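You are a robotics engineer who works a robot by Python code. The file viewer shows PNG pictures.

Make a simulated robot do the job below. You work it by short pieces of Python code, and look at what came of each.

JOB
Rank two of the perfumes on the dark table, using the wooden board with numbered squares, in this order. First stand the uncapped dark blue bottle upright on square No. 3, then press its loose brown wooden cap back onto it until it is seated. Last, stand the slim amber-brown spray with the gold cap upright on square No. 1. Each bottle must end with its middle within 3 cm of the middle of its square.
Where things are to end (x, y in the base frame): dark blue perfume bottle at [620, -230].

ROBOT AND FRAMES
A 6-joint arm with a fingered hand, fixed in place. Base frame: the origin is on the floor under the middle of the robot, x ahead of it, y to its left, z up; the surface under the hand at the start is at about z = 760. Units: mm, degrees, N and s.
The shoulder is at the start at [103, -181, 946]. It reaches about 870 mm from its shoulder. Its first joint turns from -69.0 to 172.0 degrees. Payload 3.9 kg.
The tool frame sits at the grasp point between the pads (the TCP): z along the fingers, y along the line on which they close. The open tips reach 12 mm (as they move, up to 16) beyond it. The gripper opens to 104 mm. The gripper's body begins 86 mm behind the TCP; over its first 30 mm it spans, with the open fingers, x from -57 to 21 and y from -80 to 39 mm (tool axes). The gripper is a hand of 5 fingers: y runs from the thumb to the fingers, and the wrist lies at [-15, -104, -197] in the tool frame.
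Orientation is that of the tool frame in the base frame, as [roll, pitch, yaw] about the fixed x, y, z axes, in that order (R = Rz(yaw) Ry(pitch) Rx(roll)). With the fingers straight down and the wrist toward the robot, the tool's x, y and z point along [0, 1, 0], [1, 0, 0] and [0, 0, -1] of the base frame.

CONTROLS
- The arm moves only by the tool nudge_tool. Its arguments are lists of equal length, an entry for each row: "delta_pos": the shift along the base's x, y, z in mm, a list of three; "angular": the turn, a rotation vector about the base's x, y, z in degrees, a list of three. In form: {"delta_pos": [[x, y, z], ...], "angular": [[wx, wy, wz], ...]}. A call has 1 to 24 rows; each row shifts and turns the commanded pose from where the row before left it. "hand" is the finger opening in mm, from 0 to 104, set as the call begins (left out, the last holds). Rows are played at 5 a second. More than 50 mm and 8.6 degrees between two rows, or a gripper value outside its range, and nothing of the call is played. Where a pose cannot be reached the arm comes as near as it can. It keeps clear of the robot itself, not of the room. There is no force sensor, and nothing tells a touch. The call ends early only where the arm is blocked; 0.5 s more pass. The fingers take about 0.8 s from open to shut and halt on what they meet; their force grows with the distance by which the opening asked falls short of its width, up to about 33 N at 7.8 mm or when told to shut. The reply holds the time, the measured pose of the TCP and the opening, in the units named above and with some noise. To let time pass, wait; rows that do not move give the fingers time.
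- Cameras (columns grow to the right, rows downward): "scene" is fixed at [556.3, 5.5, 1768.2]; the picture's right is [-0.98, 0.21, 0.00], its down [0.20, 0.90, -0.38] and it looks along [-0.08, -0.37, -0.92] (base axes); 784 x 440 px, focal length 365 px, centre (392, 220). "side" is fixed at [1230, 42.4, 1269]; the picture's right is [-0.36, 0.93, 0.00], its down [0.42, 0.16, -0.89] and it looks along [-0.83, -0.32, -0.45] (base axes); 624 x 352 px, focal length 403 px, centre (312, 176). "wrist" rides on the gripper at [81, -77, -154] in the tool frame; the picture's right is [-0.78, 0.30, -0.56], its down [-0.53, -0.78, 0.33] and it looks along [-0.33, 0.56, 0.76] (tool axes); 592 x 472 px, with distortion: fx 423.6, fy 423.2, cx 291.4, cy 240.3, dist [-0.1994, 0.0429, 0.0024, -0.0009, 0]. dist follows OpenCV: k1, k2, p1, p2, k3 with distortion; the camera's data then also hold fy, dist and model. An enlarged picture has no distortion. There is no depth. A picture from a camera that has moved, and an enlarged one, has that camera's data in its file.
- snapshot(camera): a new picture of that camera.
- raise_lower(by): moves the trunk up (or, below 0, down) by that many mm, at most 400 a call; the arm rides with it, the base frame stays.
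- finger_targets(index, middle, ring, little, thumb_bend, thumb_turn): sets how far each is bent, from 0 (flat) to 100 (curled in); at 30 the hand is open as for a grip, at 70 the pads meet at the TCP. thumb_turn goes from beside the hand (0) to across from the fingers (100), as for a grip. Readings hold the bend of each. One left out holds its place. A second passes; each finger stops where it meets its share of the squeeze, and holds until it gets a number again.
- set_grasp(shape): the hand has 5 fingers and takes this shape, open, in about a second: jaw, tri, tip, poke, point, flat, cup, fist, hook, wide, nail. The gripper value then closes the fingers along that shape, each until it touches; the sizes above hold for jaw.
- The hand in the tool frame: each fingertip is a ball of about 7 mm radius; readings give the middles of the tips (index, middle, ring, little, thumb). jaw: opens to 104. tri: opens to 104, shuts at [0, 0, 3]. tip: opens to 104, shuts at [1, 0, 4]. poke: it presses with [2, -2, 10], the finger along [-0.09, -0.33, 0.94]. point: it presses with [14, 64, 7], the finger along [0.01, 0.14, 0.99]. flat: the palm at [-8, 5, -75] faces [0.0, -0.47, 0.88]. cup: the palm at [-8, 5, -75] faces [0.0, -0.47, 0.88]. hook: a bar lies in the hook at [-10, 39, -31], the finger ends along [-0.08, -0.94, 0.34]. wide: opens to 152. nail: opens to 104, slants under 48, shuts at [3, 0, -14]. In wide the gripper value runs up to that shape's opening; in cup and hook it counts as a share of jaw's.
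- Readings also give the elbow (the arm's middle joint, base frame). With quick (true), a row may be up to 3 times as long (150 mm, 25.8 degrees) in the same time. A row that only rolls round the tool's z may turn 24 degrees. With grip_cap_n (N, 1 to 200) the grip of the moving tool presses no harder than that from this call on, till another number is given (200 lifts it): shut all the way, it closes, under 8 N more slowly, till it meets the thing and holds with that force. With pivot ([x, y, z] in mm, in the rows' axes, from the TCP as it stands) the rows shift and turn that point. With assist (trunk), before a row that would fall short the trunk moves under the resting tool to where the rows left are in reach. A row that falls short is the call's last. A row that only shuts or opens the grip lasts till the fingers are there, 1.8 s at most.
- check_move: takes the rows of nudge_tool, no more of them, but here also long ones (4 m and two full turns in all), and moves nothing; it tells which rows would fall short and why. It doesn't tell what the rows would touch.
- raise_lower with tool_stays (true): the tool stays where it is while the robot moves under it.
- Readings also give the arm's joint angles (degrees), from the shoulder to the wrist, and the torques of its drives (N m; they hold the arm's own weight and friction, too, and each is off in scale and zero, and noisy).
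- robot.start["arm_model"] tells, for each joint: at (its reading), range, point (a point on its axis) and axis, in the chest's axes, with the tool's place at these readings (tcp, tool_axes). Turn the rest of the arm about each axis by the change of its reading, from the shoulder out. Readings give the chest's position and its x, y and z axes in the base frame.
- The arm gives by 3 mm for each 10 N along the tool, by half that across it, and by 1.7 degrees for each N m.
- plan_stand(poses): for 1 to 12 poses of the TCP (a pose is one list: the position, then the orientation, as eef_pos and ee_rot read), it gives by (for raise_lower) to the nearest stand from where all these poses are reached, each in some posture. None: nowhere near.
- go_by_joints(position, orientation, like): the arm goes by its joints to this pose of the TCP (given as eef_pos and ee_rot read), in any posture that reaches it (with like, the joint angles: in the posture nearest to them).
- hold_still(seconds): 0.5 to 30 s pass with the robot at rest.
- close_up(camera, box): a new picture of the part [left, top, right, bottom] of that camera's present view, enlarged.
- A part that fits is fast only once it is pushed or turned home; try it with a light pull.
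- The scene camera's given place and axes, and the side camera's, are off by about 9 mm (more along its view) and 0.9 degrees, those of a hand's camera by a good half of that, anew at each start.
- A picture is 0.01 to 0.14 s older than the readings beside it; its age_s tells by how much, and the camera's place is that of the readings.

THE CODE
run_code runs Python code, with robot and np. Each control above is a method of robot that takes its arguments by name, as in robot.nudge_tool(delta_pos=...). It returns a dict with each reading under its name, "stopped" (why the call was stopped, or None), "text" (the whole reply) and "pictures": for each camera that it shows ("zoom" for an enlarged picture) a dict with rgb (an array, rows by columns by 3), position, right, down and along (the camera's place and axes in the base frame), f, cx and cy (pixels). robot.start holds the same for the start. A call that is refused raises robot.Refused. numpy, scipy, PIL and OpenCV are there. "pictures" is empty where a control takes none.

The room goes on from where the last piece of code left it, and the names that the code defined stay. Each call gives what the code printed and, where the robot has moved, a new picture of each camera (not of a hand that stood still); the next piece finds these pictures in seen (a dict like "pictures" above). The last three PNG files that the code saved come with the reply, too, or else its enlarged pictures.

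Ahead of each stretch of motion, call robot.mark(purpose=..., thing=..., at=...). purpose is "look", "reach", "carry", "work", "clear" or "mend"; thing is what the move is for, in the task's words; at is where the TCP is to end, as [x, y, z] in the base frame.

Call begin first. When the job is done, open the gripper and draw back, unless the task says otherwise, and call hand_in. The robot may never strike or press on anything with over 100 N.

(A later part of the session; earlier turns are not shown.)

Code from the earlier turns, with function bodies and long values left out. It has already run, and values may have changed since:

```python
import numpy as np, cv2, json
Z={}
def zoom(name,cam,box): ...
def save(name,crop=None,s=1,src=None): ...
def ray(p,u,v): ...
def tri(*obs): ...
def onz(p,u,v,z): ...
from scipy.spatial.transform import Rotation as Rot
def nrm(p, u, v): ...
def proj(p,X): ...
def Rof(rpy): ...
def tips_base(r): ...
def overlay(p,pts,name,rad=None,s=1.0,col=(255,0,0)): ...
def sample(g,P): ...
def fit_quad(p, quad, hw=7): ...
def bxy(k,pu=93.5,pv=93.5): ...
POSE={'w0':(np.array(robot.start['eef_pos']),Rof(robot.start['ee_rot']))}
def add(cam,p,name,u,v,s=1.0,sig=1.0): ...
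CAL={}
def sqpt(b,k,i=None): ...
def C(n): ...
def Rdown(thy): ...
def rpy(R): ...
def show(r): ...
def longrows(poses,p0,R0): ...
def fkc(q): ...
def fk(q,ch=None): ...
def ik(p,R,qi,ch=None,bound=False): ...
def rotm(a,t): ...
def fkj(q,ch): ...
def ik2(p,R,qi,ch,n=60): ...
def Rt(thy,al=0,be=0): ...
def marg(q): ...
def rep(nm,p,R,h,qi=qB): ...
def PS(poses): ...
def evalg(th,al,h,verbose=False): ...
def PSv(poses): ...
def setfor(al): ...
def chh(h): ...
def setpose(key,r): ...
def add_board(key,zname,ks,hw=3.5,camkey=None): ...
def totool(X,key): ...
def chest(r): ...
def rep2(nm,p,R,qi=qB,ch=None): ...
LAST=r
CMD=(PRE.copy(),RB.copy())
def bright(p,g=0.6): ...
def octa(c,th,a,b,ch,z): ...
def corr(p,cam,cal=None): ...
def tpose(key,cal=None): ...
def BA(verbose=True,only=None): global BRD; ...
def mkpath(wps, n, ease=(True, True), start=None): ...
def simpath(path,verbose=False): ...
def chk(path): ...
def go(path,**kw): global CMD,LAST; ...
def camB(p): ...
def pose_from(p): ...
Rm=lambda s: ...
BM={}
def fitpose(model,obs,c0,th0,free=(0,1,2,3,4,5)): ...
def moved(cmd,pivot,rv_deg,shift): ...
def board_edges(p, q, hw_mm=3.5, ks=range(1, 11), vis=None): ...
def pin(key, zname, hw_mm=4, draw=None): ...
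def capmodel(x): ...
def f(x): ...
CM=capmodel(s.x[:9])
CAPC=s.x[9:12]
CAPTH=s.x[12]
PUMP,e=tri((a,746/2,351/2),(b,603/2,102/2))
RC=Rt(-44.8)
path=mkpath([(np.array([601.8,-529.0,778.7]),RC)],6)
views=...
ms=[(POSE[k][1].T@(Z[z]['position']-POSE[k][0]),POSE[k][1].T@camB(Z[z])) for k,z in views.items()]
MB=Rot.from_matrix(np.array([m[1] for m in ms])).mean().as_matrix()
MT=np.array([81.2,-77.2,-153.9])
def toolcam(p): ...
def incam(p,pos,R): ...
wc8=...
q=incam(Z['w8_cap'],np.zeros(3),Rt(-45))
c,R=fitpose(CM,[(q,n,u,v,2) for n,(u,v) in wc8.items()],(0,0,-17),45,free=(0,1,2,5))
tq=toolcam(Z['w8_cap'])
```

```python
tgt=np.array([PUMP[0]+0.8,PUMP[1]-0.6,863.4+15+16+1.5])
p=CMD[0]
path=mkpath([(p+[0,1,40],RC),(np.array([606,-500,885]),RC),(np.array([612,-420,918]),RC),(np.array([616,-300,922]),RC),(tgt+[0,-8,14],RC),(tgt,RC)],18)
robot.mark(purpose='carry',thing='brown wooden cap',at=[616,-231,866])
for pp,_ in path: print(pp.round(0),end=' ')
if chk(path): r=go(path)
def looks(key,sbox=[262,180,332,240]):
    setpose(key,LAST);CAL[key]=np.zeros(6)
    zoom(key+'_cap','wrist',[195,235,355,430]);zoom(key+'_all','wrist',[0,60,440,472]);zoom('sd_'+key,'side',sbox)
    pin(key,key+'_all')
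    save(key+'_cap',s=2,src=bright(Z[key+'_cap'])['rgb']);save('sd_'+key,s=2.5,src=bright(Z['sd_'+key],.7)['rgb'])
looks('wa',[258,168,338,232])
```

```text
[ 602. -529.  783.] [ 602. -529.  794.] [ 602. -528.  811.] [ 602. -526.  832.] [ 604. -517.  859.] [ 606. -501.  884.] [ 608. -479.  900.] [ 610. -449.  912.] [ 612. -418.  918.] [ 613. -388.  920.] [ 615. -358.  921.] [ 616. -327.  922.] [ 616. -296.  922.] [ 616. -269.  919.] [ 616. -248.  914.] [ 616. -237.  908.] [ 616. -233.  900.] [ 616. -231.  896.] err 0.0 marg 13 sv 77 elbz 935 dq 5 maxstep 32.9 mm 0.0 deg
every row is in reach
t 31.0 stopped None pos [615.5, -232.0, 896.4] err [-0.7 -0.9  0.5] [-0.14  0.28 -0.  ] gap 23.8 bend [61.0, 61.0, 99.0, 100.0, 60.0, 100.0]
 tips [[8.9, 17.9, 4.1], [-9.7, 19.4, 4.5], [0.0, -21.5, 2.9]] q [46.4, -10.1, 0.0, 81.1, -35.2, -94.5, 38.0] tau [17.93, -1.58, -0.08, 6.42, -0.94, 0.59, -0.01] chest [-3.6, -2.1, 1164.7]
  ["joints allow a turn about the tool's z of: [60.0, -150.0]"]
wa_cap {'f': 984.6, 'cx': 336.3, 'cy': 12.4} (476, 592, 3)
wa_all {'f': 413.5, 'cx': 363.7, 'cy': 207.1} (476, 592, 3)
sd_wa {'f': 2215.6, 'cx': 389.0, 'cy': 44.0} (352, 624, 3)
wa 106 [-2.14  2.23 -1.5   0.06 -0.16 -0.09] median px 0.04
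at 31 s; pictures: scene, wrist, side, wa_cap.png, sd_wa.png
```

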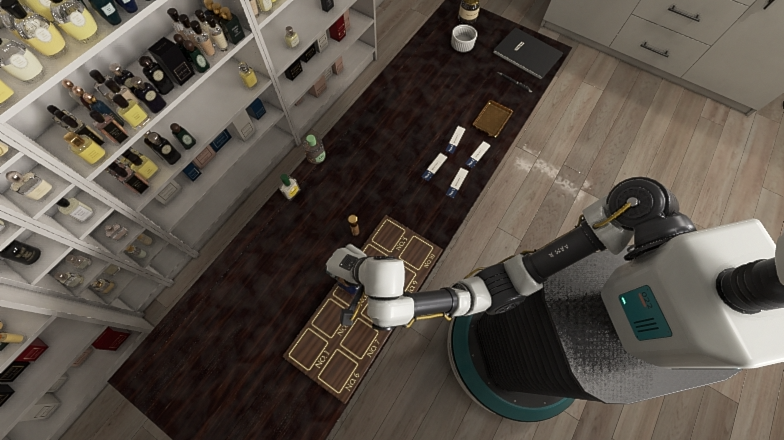

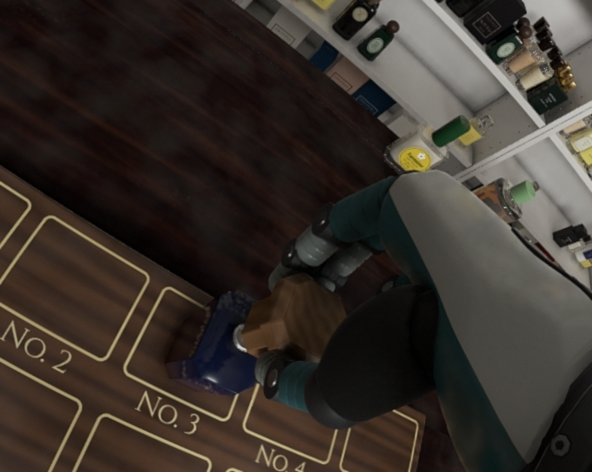

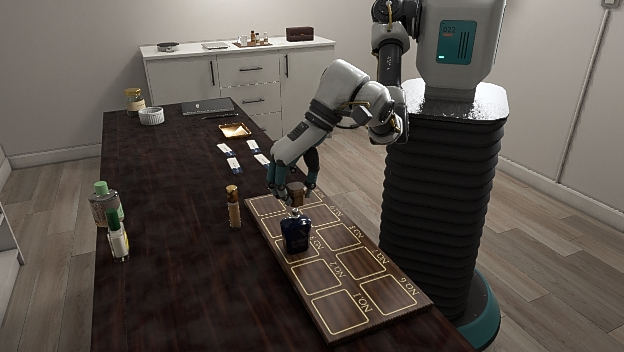

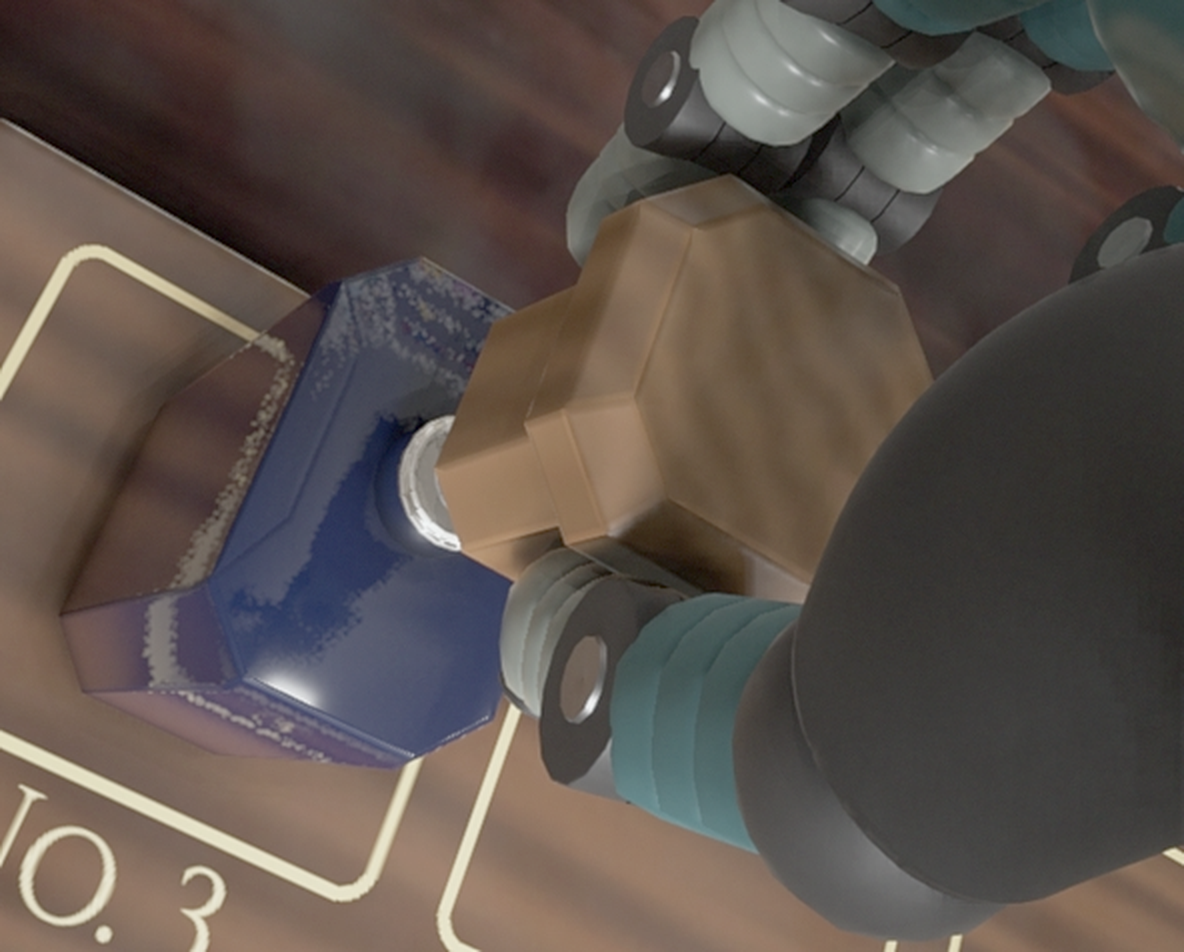

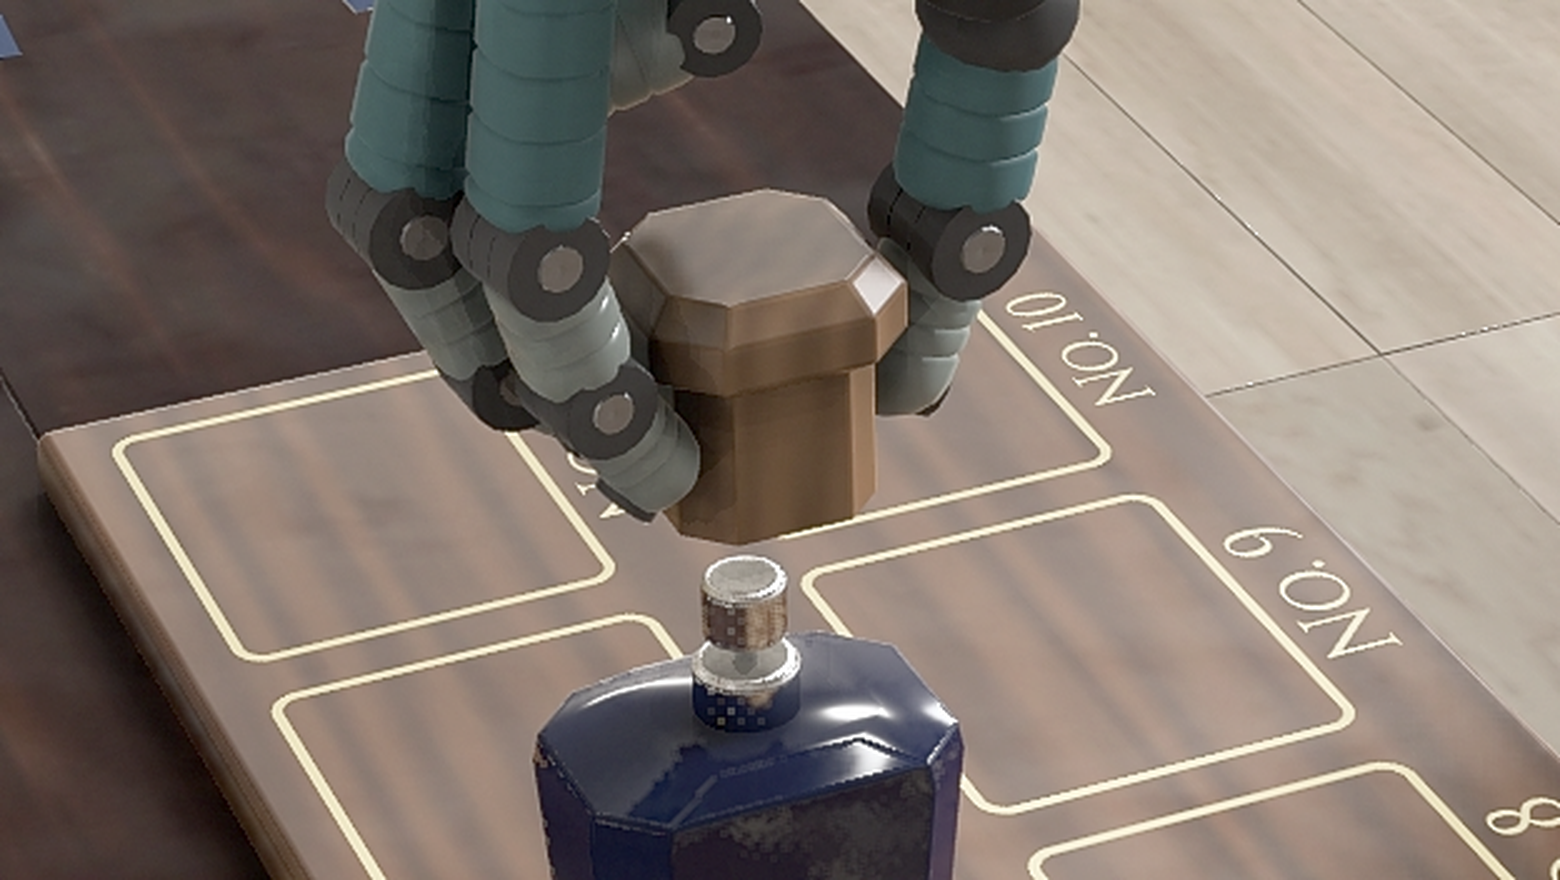

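```python
b=corr(Z['wa_cap'],'wa');a=corr(Z['sd_wa'],'side')
wca={'t7':(696,229),'t0':(636,398),'t1':(667,499),'t6':(768,207),'m7':(642,201),'m0':(564,407),'m1':(608,535),'m5':(900,292),'m6':(731,174),'l7':(603,220),'l0':(525,422),'l1':(566,545),'b7':(495,322),'b0':(435,467),'b1':(462,550)}
sca={'t7':(729,306),'t0':(850,281),'t1':(873,251),'t6':(668,296),'t2':(826,199),'t3':(767,189),'t4':(650,214),'m7':(725,353),'m0':(876,321),'m1':(907,283),'l7':(725,396),'l0':(876,363),'l1':(906,325),'b7':(735,543),'b0':(853,517),'b1':(875,487),'b6':(679,533)}
ow=[(b,n,u,v,2) for n,(u,v) in wca.items()];os_=[(a,n,u,v,2.5) for n,(u,v) in sca.items()]
print('cap');cc,Rc=fitpose(CM,ow+os_,(615,-230,878),45);fitpose(CM,ow,(615,-230,878),45);fitpose(CM,os_,(615,-230,878),45,free=(0,1,3,4,5))
ob=[(b,n,u,v,2) for n,(u,v) in {'s7':(342,281),'s0':(208,579),'s1':(245,679),'s2':(412,758),'s3':(493,718),'s6':(422,257),'b0':(61,614),'b1':(82,691),'b7':(163,406)}.items()]
oa=[(a,n,u,v,2.5) for n,(u,v) in {'s7':(671,829),'s0':(929,765),'s1':(960,722),'s6':(594,817),'s5':(536,738),'top':(745,578)}.items()]
print('bottle');fitpose(BM,oa+ob,(616,-230,773),45,free=(0,1,2,5));fitpose(BM,ob,(616,-230,773),45,free=(0,1,5))
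print('pump side',onz(a,745/2.5,578/2.5,863.4),PUMP)
ring=lambda c,r,z:[np.array([c[0]+r*np.cos(t),c[1]+r*np.sin(t),z]) for t in np.linspace(0,2*np.pi,24,endpoint=False)]
overlay(bright(b),ring(PUMP,7.9,849.2)+[cc+Rc@CM[n] for n in wca],'o1',None,2)
print('cap in tool',fitpose(CM,[(incam(Z['wa_cap'],np.zeros(3),Rt(-45)),n,u,v,2) for n,(u,v) in wca.items()],(0,0,-17),45)[0])
```

```text
cap
c [ 613.52 -228.91  878.55] axis [-0.0022 -0.003   1.    ] tilt 0.22 yaw 44.6 rms mm 0.16
c [ 613.6  -228.59  878.64] axis [-0.0061 -0.0089  0.9999] tilt 0.62 yaw 44.5 rms mm 0.13
c [ 612.33 -229.54  878.  ] axis [0.0047 0.0028 1.    ] tilt 0.31 yaw 44.7 rms mm 0.16
bottle
c [ 615.64 -230.34  773.2 ] axis [0. 0. 1.] tilt 0.00 yaw 45.8 rms mm 0.31
c [ 615.64 -230.49  773.  ] axis [0. 0. 1.] tilt 0.00 yaw 45.7 rms mm 0.35
pump side [ 615.00942172 -230.37473658  863.4       ] [ 615.4 -230.5  863.4]
c [ -1.11   1.01 -15.79] axis [-0.0082 -0.0098  0.9999] tilt 0.73 yaw 44.3 rms mm 0.13
cap in tool [ -1.11244715   1.01449036 -15.78749721]
at 31 s; pictures: o1.png
```

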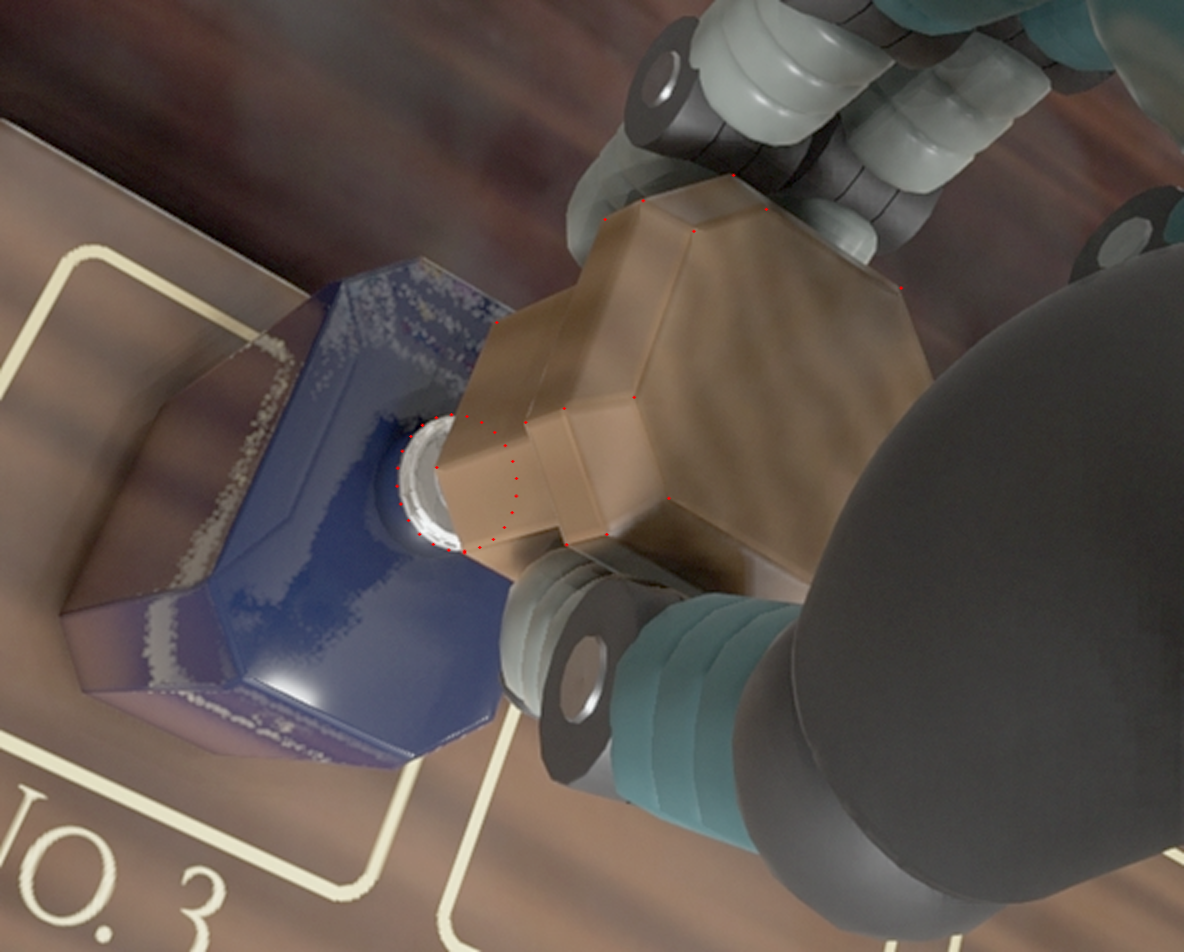

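```python
RC2=Rt(-44.2)
t=CMD[0]+[1.9,-1.5,-12]
r=go([(CMD[0]+[1.2,-1.0,-4],RC),(CMD[0]+[1.9,-1.5,-9],RC2),(t,RC2)])
looks('wb',[258,175,338,239])
def capfit_auto(key,cc,Rc):
    # re-fit the cap assuming it kept its place in the hand
    b=corr(Z[key+'_cap'],key)
    return fitpose(CM,[(b,n,u,v,2) for n,(u,v) in wca.items()],cc,45)
c2,R2=capfit_auto('wb',cc-[0,0,12],Rc)
overlay(bright(corr(Z['wb_cap'],'wb')),[c2+R2@CM[n] for n in wca],'wb_cap',None,2)
overlay(bright(corr(Z['sd_wb'],'side'),.7),[c2+R2@CM[n] for n in sca],'sd_wb',None,2.5)
```

```text
t 32.1 stopped None pos [617.8, -232.4, 884.1] err [-0.3  0.2  0.2] [-0.    0.28 -0.2 ] gap 24.4 bend [61.0, 61.0, 98.0, 99.0, 59.0, 100.0]
 tips [[8.9, 17.9, 4.1], [-7.6, 19.4, 3.7], [0.0, -21.5, 2.9]] q [45.3, -9.5, 0.0, 80.5, -34.4, -92.9, 38.3] tau [17.42, -1.92, -0.08, 6.08, -0.98, 0.62, 0.01] chest [-3.6, -2.1, 1164.7]
  ["joints allow a turn about the tool's z of: [80.0, -140.0]"]
wb_cap {'f': 984.6, 'cx': 336.3, 'cy': 12.4} (476, 592, 3)
wb_all {'f': 413.5, 'cx': 363.7, 'cy': 207.1} (476, 592, 3)
sd_wb {'f': 2215.6, 'cx': 389.0, 'cy': 5.5} (352, 624, 3)
wb 101 [-1.37  1.55 -0.69  0.01 -0.16  0.03] median px 0.05
c [ 614.96 -230.8   866.7 ] axis [-0.0069 -0.0093  0.9999] tilt 0.67 yaw 45.0 rms mm 0.13
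at 32 s; pictures: scene, wrist, side, wb_cap.png, sd_wb.png
```

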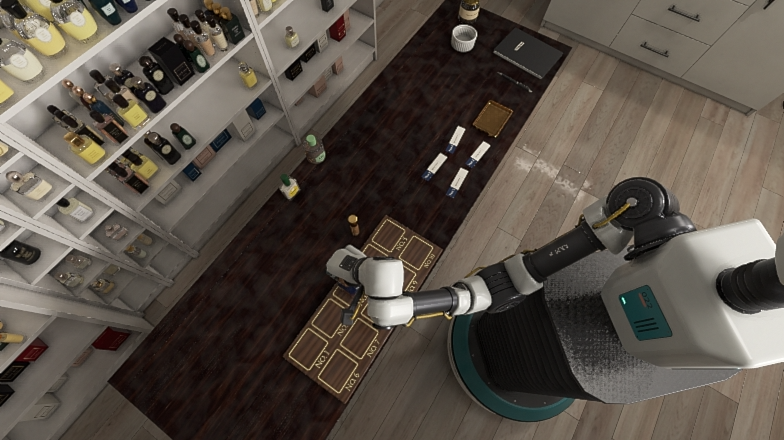

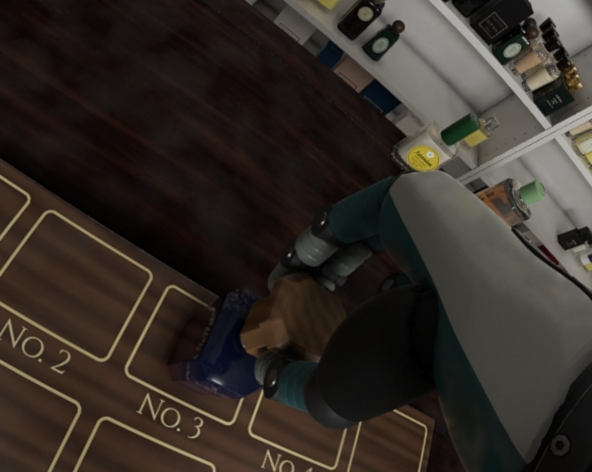

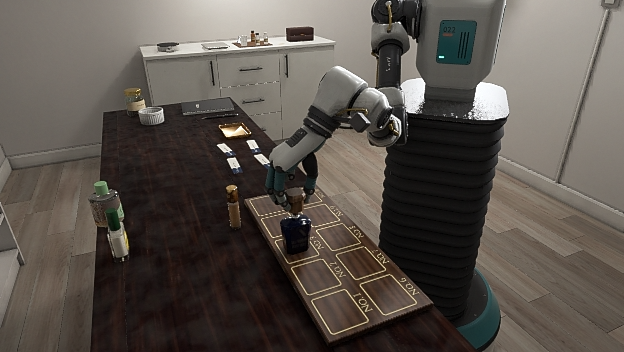

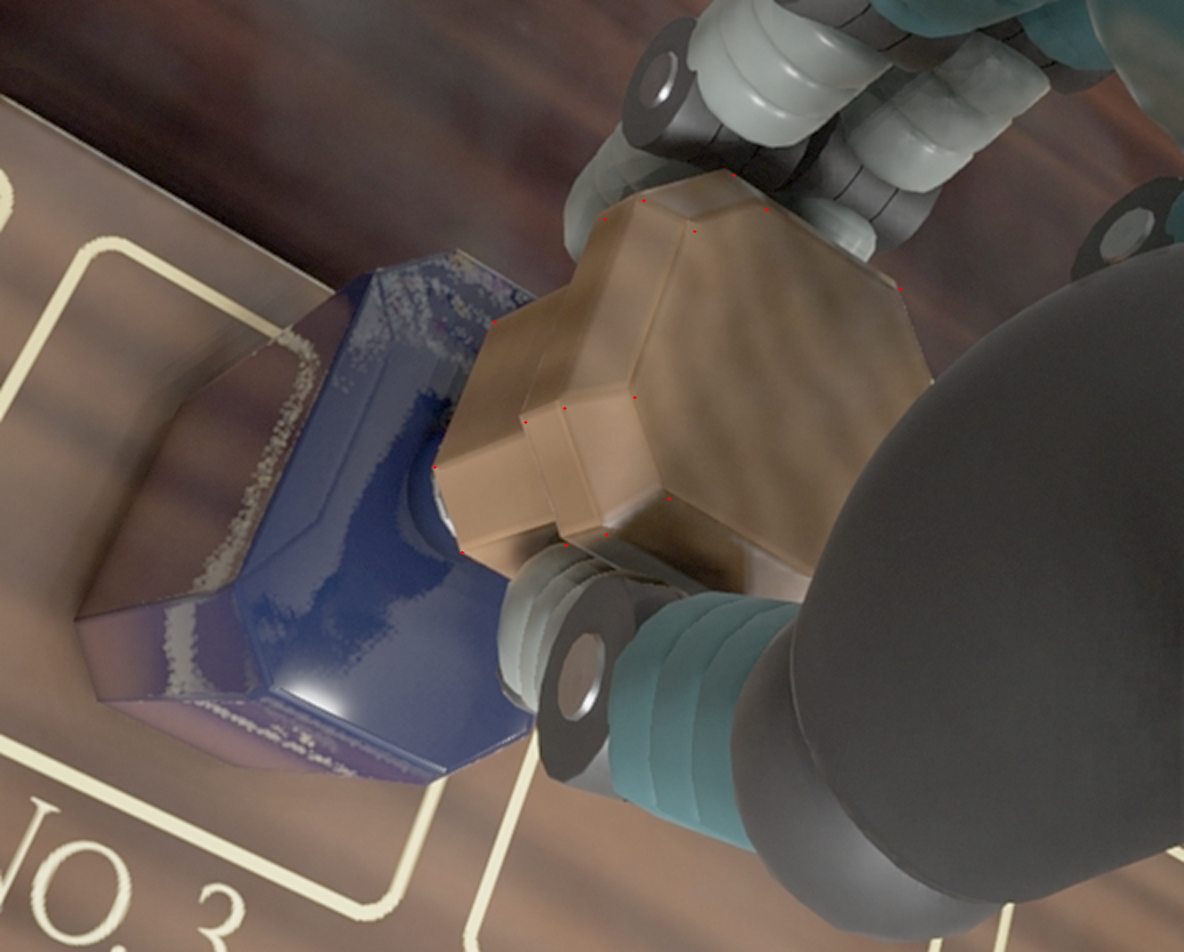

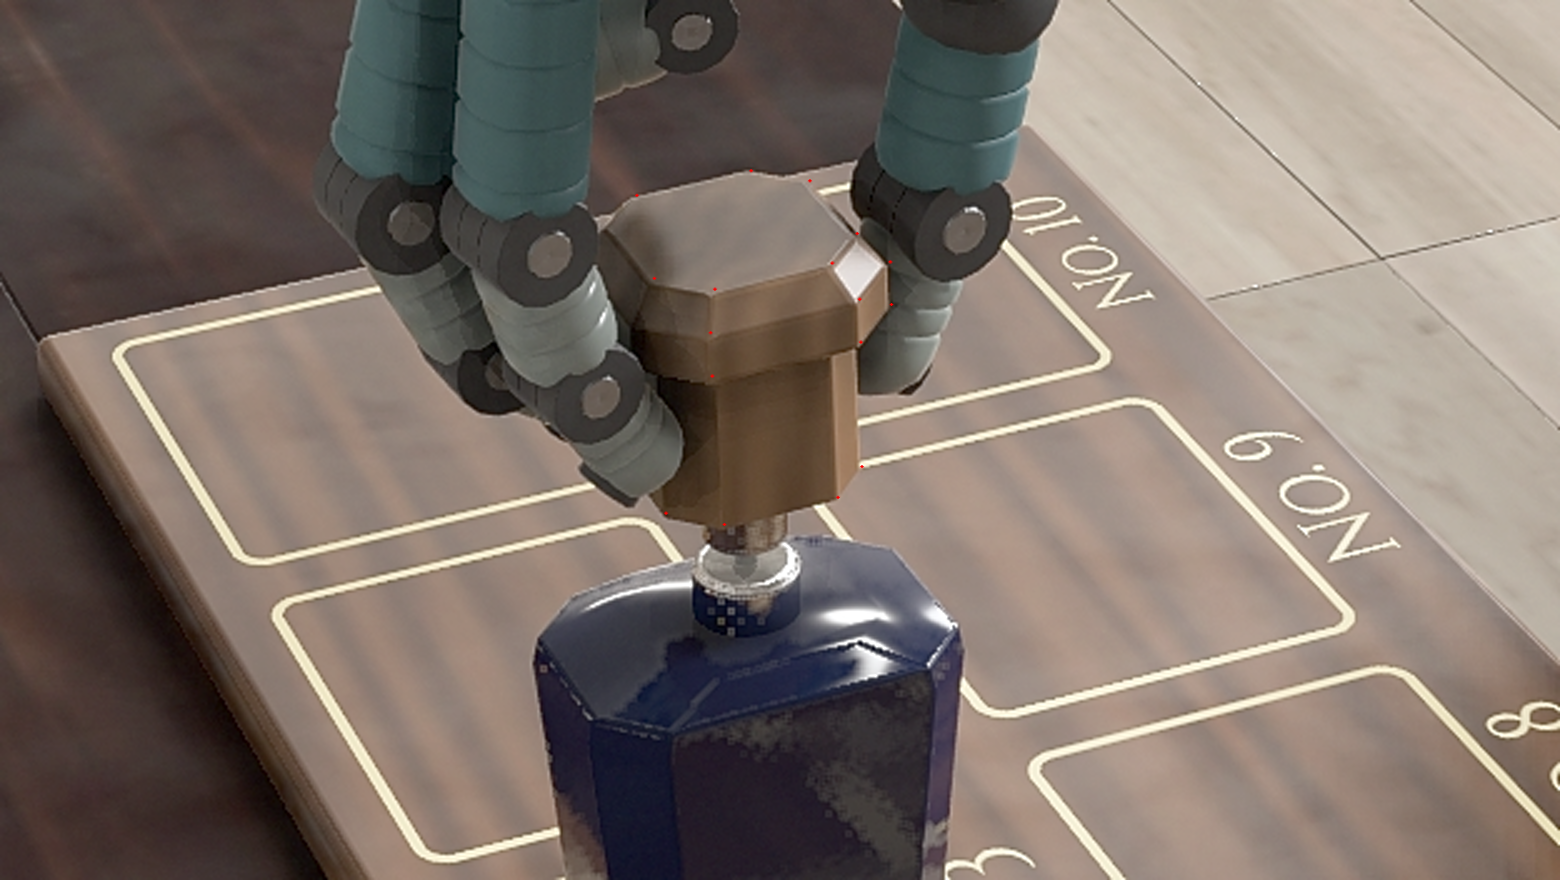

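```python
b=corr(Z['wb_cap'],'wb');a=corr(Z['sd_wb'],'side')
wcb={'t7':(688,220),'t0':(629,386),'t1':(661,488),'t6':(762,198),'m7':(637,197),'m0':(557,401),'m1':(601,528),'m5':(895,285),'m6':(725,168),'l7':(598,217),'l0':(519,418),'l1':(561,539),'b7':(492,323),'b0':(433,468),'b1':(461,552)}
scb={'t7':(714,295),'t0':(832,267),'t1':(855,237),'t6':(651,285),'t4':(632,198),'m7':(708,339),'m0':(856,304),'m1':(887,266),'l7':(709,381),'l0':(857,345),'l1':(888,307),'b7':(721,525),'b0':(836,498),'b1':(858,467),'b6':(665,515)}
ow=[(b,n,u,v,2) for n,(u,v) in wcb.items()];os_=[(a,n,u,v,2.5) for n,(u,v) in scb.items()]
cc,Rc=fitpose(CM,ow+os_,(615,-230,866),45);fitpose(CM,ow,(615,-230,866),45)
```

```text
c [ 614.96 -231.01  866.54] axis [ 0.0164 -0.0025  0.9999] tilt 0.95 yaw 45.0 rms mm 0.17
c [ 614.86 -230.4   867.11] axis [ 0.0185 -0.0055  0.9998] tilt 1.11 yaw 44.8 rms mm 0.16
at 32 s; pictures: none, as the robot has not moved
```

```python
robot.mark(purpose='work',thing='press the brown wooden cap onto the dark blue bottle',at=[617,-232,858])
rv=[0,-0.7,0]
path=[moved(CMD,cc,rv,[0.45,0.45,-d]) for d in (2,6,10,14,17,20)]
r=go(path)
looks('wc',[262,185,332,241])
c2,R2=fitpose(CM,[(corr(Z['wc_cap'],'wc'),n,u,v,2) for n,(u,v) in wcb.items()],cc-[0,0,20],45)
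overlay(bright(corr(Z['wc_cap'],'wc')),[c2+R2@CM[n] for n in wcb],'wc_cap',None,2)
overlay(bright(corr(Z['sd_wc'],'side'),.7),[c2+R2@CM[n] for n in scb]+octa(PUMP,45.5,19.6,28,8.6,838.2),'sd_wc',None,2.5)
```

```text
t 33.9 stopped None pos [618.3, -231.5, 862.8] err [-0.   0.6 -1.1] [-0.06  0.06 -0.1 ] gap 23.9 bend [61.0, 61.0, 97.0, 98.0, 60.0, 100.0]
 tips [[8.9, 17.9, 4.1], [-7.6, 19.4, 3.7], [0.0, -21.5, 2.9]] q [43.2, -9.7, 0.0, 79.7, -34.6, -89.5, 40.0] tau [17.23, -1.76, 0.01, 6.77, -1.08, 0.66, 0.0] chest [-3.6, -2.1, 1164.7]
  ["joints allow a turn about the tool's z of: [80.0, -140.0]"]
wc_cap {'f': 984.6, 'cx': 336.3, 'cy': 12.4} (476, 592, 3)
wc_all {'f': 413.5, 'cx': 363.7, 'cy': 207.1} (476, 592, 3)
sd_wc {'f': 2532.1, 'cx': 406.3, 'cy': -56.6} (352, 624, 3)
wc 96 [-3.54  2.17 -1.31  0.06 -0.3  -0.01] median px 0.04
c [ 616.93 -229.15  846.44] axis [ 0.0032 -0.004   1.    ] tilt 0.29 yaw 44.8 rms mm 0.16
at 34 s; pictures: scene, wrist, side, wc_cap.png, sd_wc.png
```

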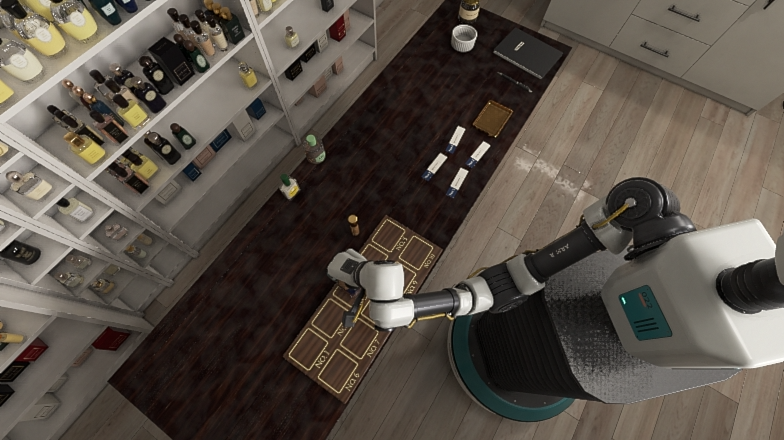

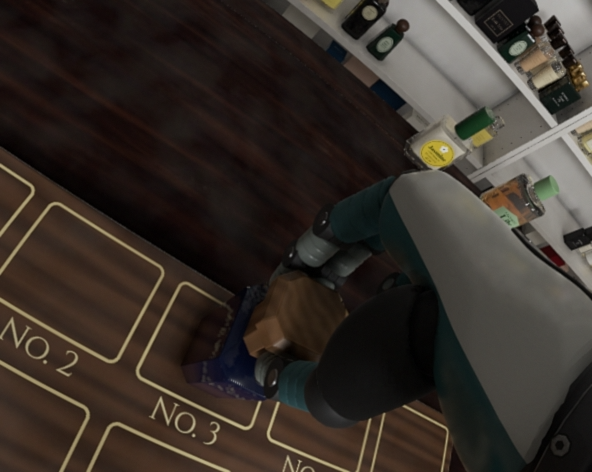

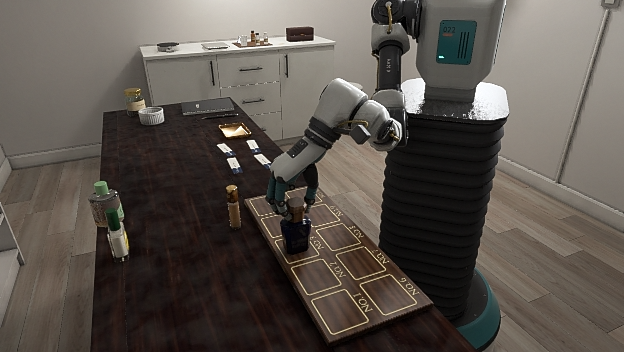

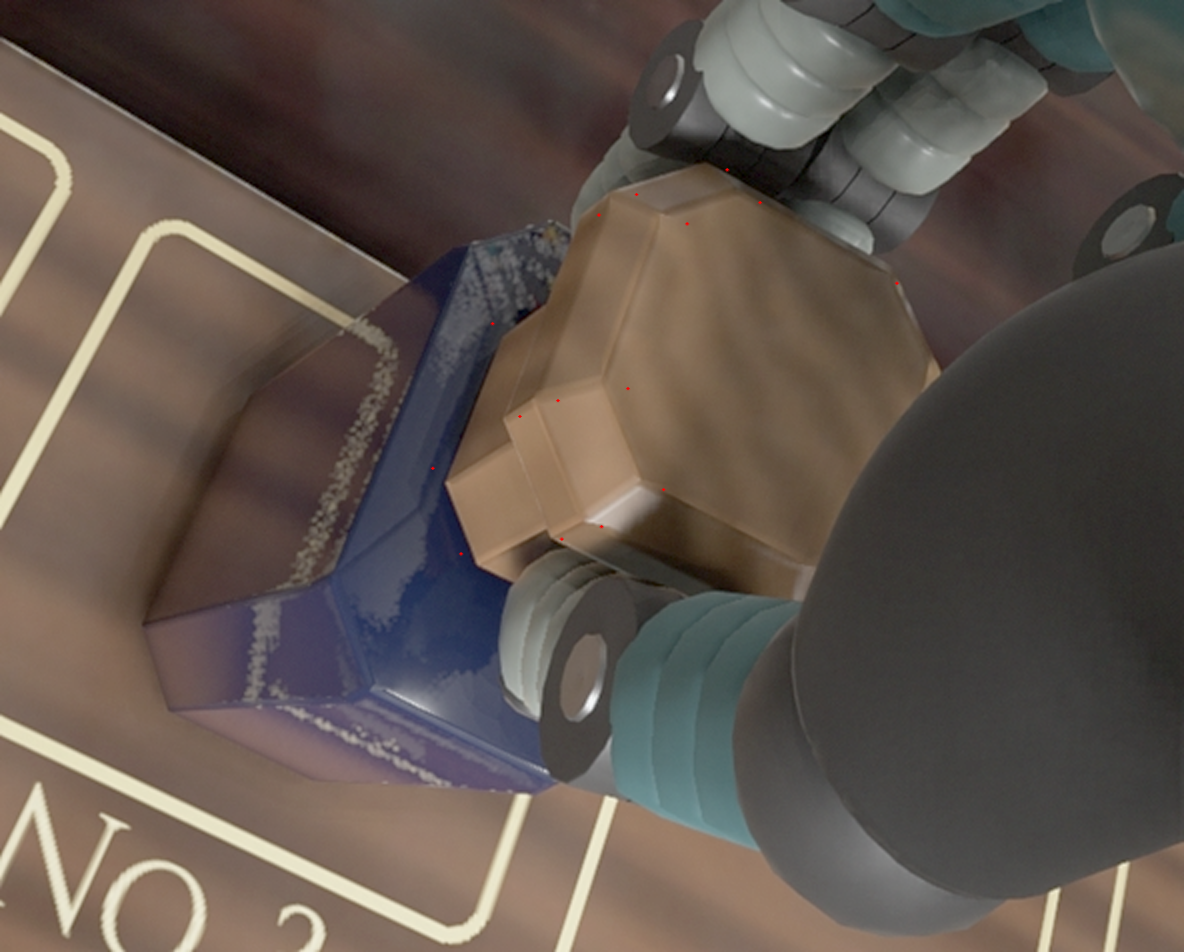

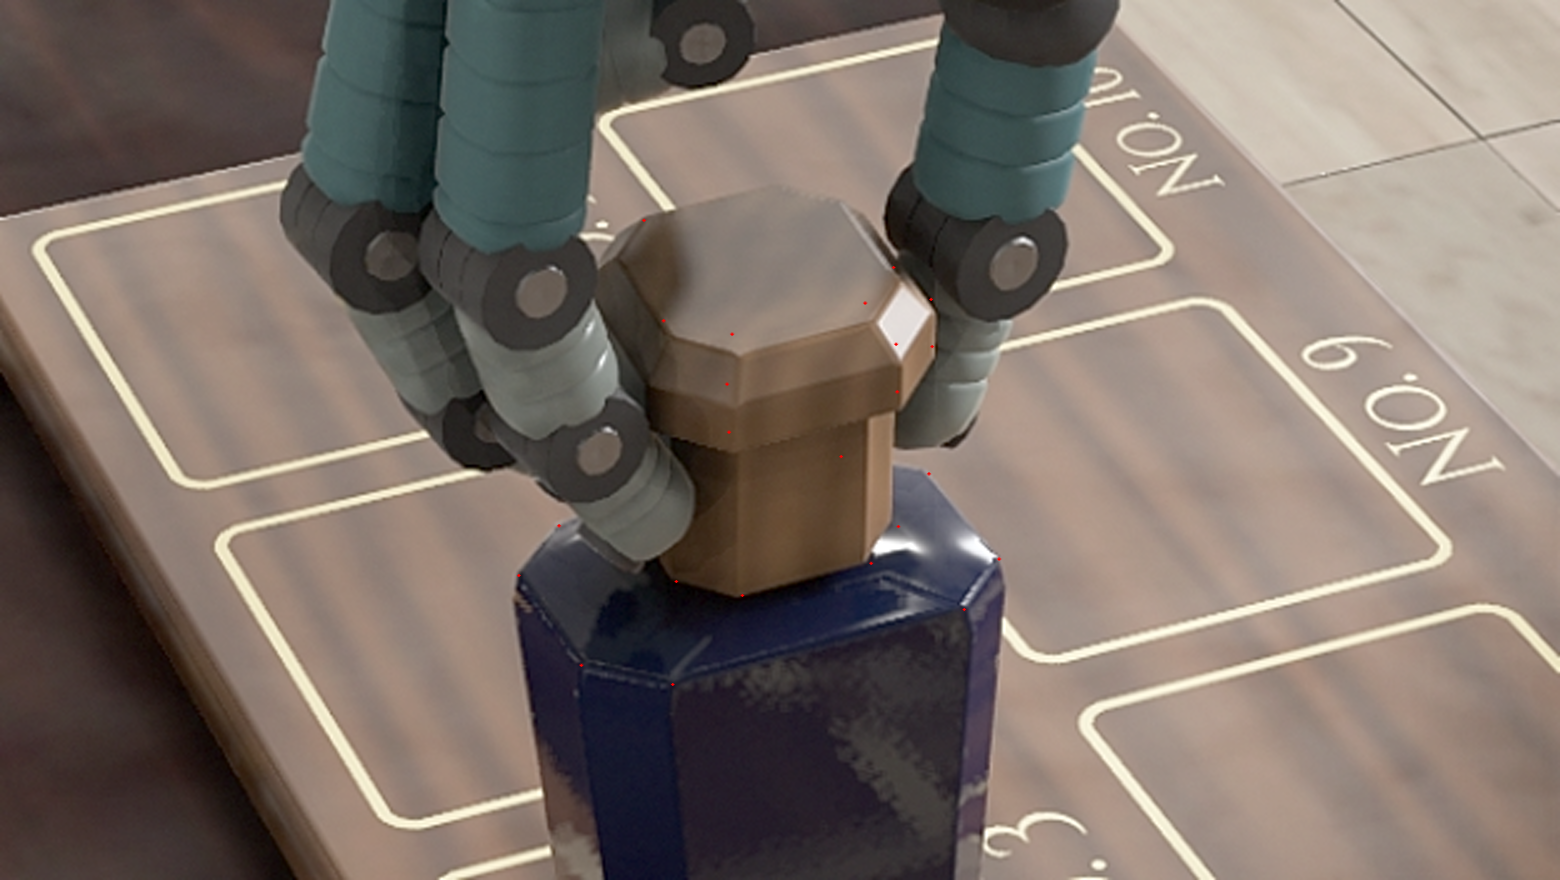

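```python
b=corr(Z['wc_cap'],'wc');a=corr(Z['sd_wc'],'side')
wcc={'t7':(660,213),'t0':(601,378),'t1':(640,481),'t6':(735,190),'m7':(613,194),'m0':(537,399),'m1':(588,524),'m5':(888,268),'m6':(703,164),'l7':(584,220),'l0':(504,420),'l1':(553,540),'b0':(446,483),'b1':(477,565)}
scc={'t7':(742,356),'t0':(876,323),'t1':(900,285),'t6':(672,341),'t3':(775,186),'m7':(737,403),'m0':(899,364),'m1':(933,316),'l7':(734,451),'l0':(898,409),'b7':(738,597),'b0':(866,562),'b1':(891,521),'b6':(671,582)}
ow=[(b,n,u,v,2) for n,(u,v) in wcc.items()];os_=[(a,n,u,v,2.5) for n,(u,v) in scc.items()]
cc,Rc=fitpose(CM,ow+os_,(615,-230,846),45);fitpose(CM,ow,(615,-230,846),45)
ob=[(b,n,u,v,2) for n,(u,v) in {'s7':(470,244),'s0':(329,576),'s1':(371,688),'s6':(558,222),'b0':(144,624),'b1':(168,710),'b7':(251,398)}.items()]
oa=[(a,n,u,v,2.5) for n,(u,v) in {'s7':(674,684),'s0':(966,606),'s1':(1000,557),'s6':(584,664),'s5':(520,574)}.items()]
print('bottle');cb,Rb=fitpose(BM,oa+ob,(616,-230,773),45)
print('axis at grip height',cc+Rc@[0,0,12.5],'top',cc+Rc@[0,0,37.3])
```

```text
c [ 615.48 -230.76  846.52] axis [0.0846 0.0726 0.9938] tilt 6.40 yaw 45.9 rms mm 0.25
c [ 615.44 -230.87  846.37] axis [0.0856 0.0676 0.994 ] tilt 6.26 yaw 45.9 rms mm 0.19
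bottle
c [ 615.93 -230.32  773.06] axis [-8.4e-03 -3.0e-04  1.0e+00] tilt 0.48 yaw 45.6 rms mm 0.22
axis at grip height [ 616.53714278 -229.85363087  858.94237659] top [ 618.63523786 -228.05315596  883.58778767]
at 34 s; pictures: none, as the robot has not moved
```

```python
g=np.array([616.5,-229.9,859.0])
rv=np.array([1.3,-1.5,0])
path=[moved(CMD,g,rv*s,sh) for s,sh in ((.5,[-0.9,-0.6,-0.3]),(1,[-1.5,-1.0,-1]),(1,[-1.5,-1.0,-2.3]),(1,[-1.5,-1.0,-3.5]))]
r=go(path)
looks('wd',[262,185,332,241])
up=[np.array([PUMP[0],PUMP[1],843.0])+rotm([0,0,1],np.radians(45.6))@CM[n] for n in CM]
upd=dict(zip(CM,up))
overlay(bright(corr(Z['wd_cap'],'wd')),[upd[n] for n in wcb],'wd_cap',None,2)
overlay(bright(corr(Z['sd_wd'],'side'),.7),[upd[n] for n in scc]+octa(PUMP,45.5,19.6,28,8.6,838.2),'sd_wd',None,2.5)
```

```text
t 35.2 stopped None pos [617.3, -233.3, 861.1] err [ 0.6 -0.   0.7] [ 0.   0.1 -0.1] gap 23.0 bend [61.0, 61.0, 97.0, 98.0, 60.0, 100.0]
 tips [[8.9, 17.9, 4.1], [-7.6, 19.4, 3.7], [0.0, -23.5, 3.6]] q [41.7, -9.1, 0.0, 82.0, -33.0, -88.8, 40.4] tau [16.42, -1.66, -0.04, 6.23, -1.06, 0.55, -0.03] chest [-3.6, -2.1, 1164.7]
  ["joints allow a turn about the tool's z of: [80.0, -150.0]"]
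wd_cap {'f': 984.6, 'cx': 336.3, 'cy': 12.4} (476, 592, 3)
wd_all {'f': 413.5, 'cx': 363.7, 'cy': 207.1} (476, 592, 3)
sd_wd {'f': 2532.1, 'cx': 406.3, 'cy': -56.6} (352, 624, 3)
wd 96 [-2.14  2.13 -1.2   0.09 -0.2  -0.05] median px 0.05
at 35 s; pictures: scene, wrist, side, wd_cap.png, sd_wd.png
```

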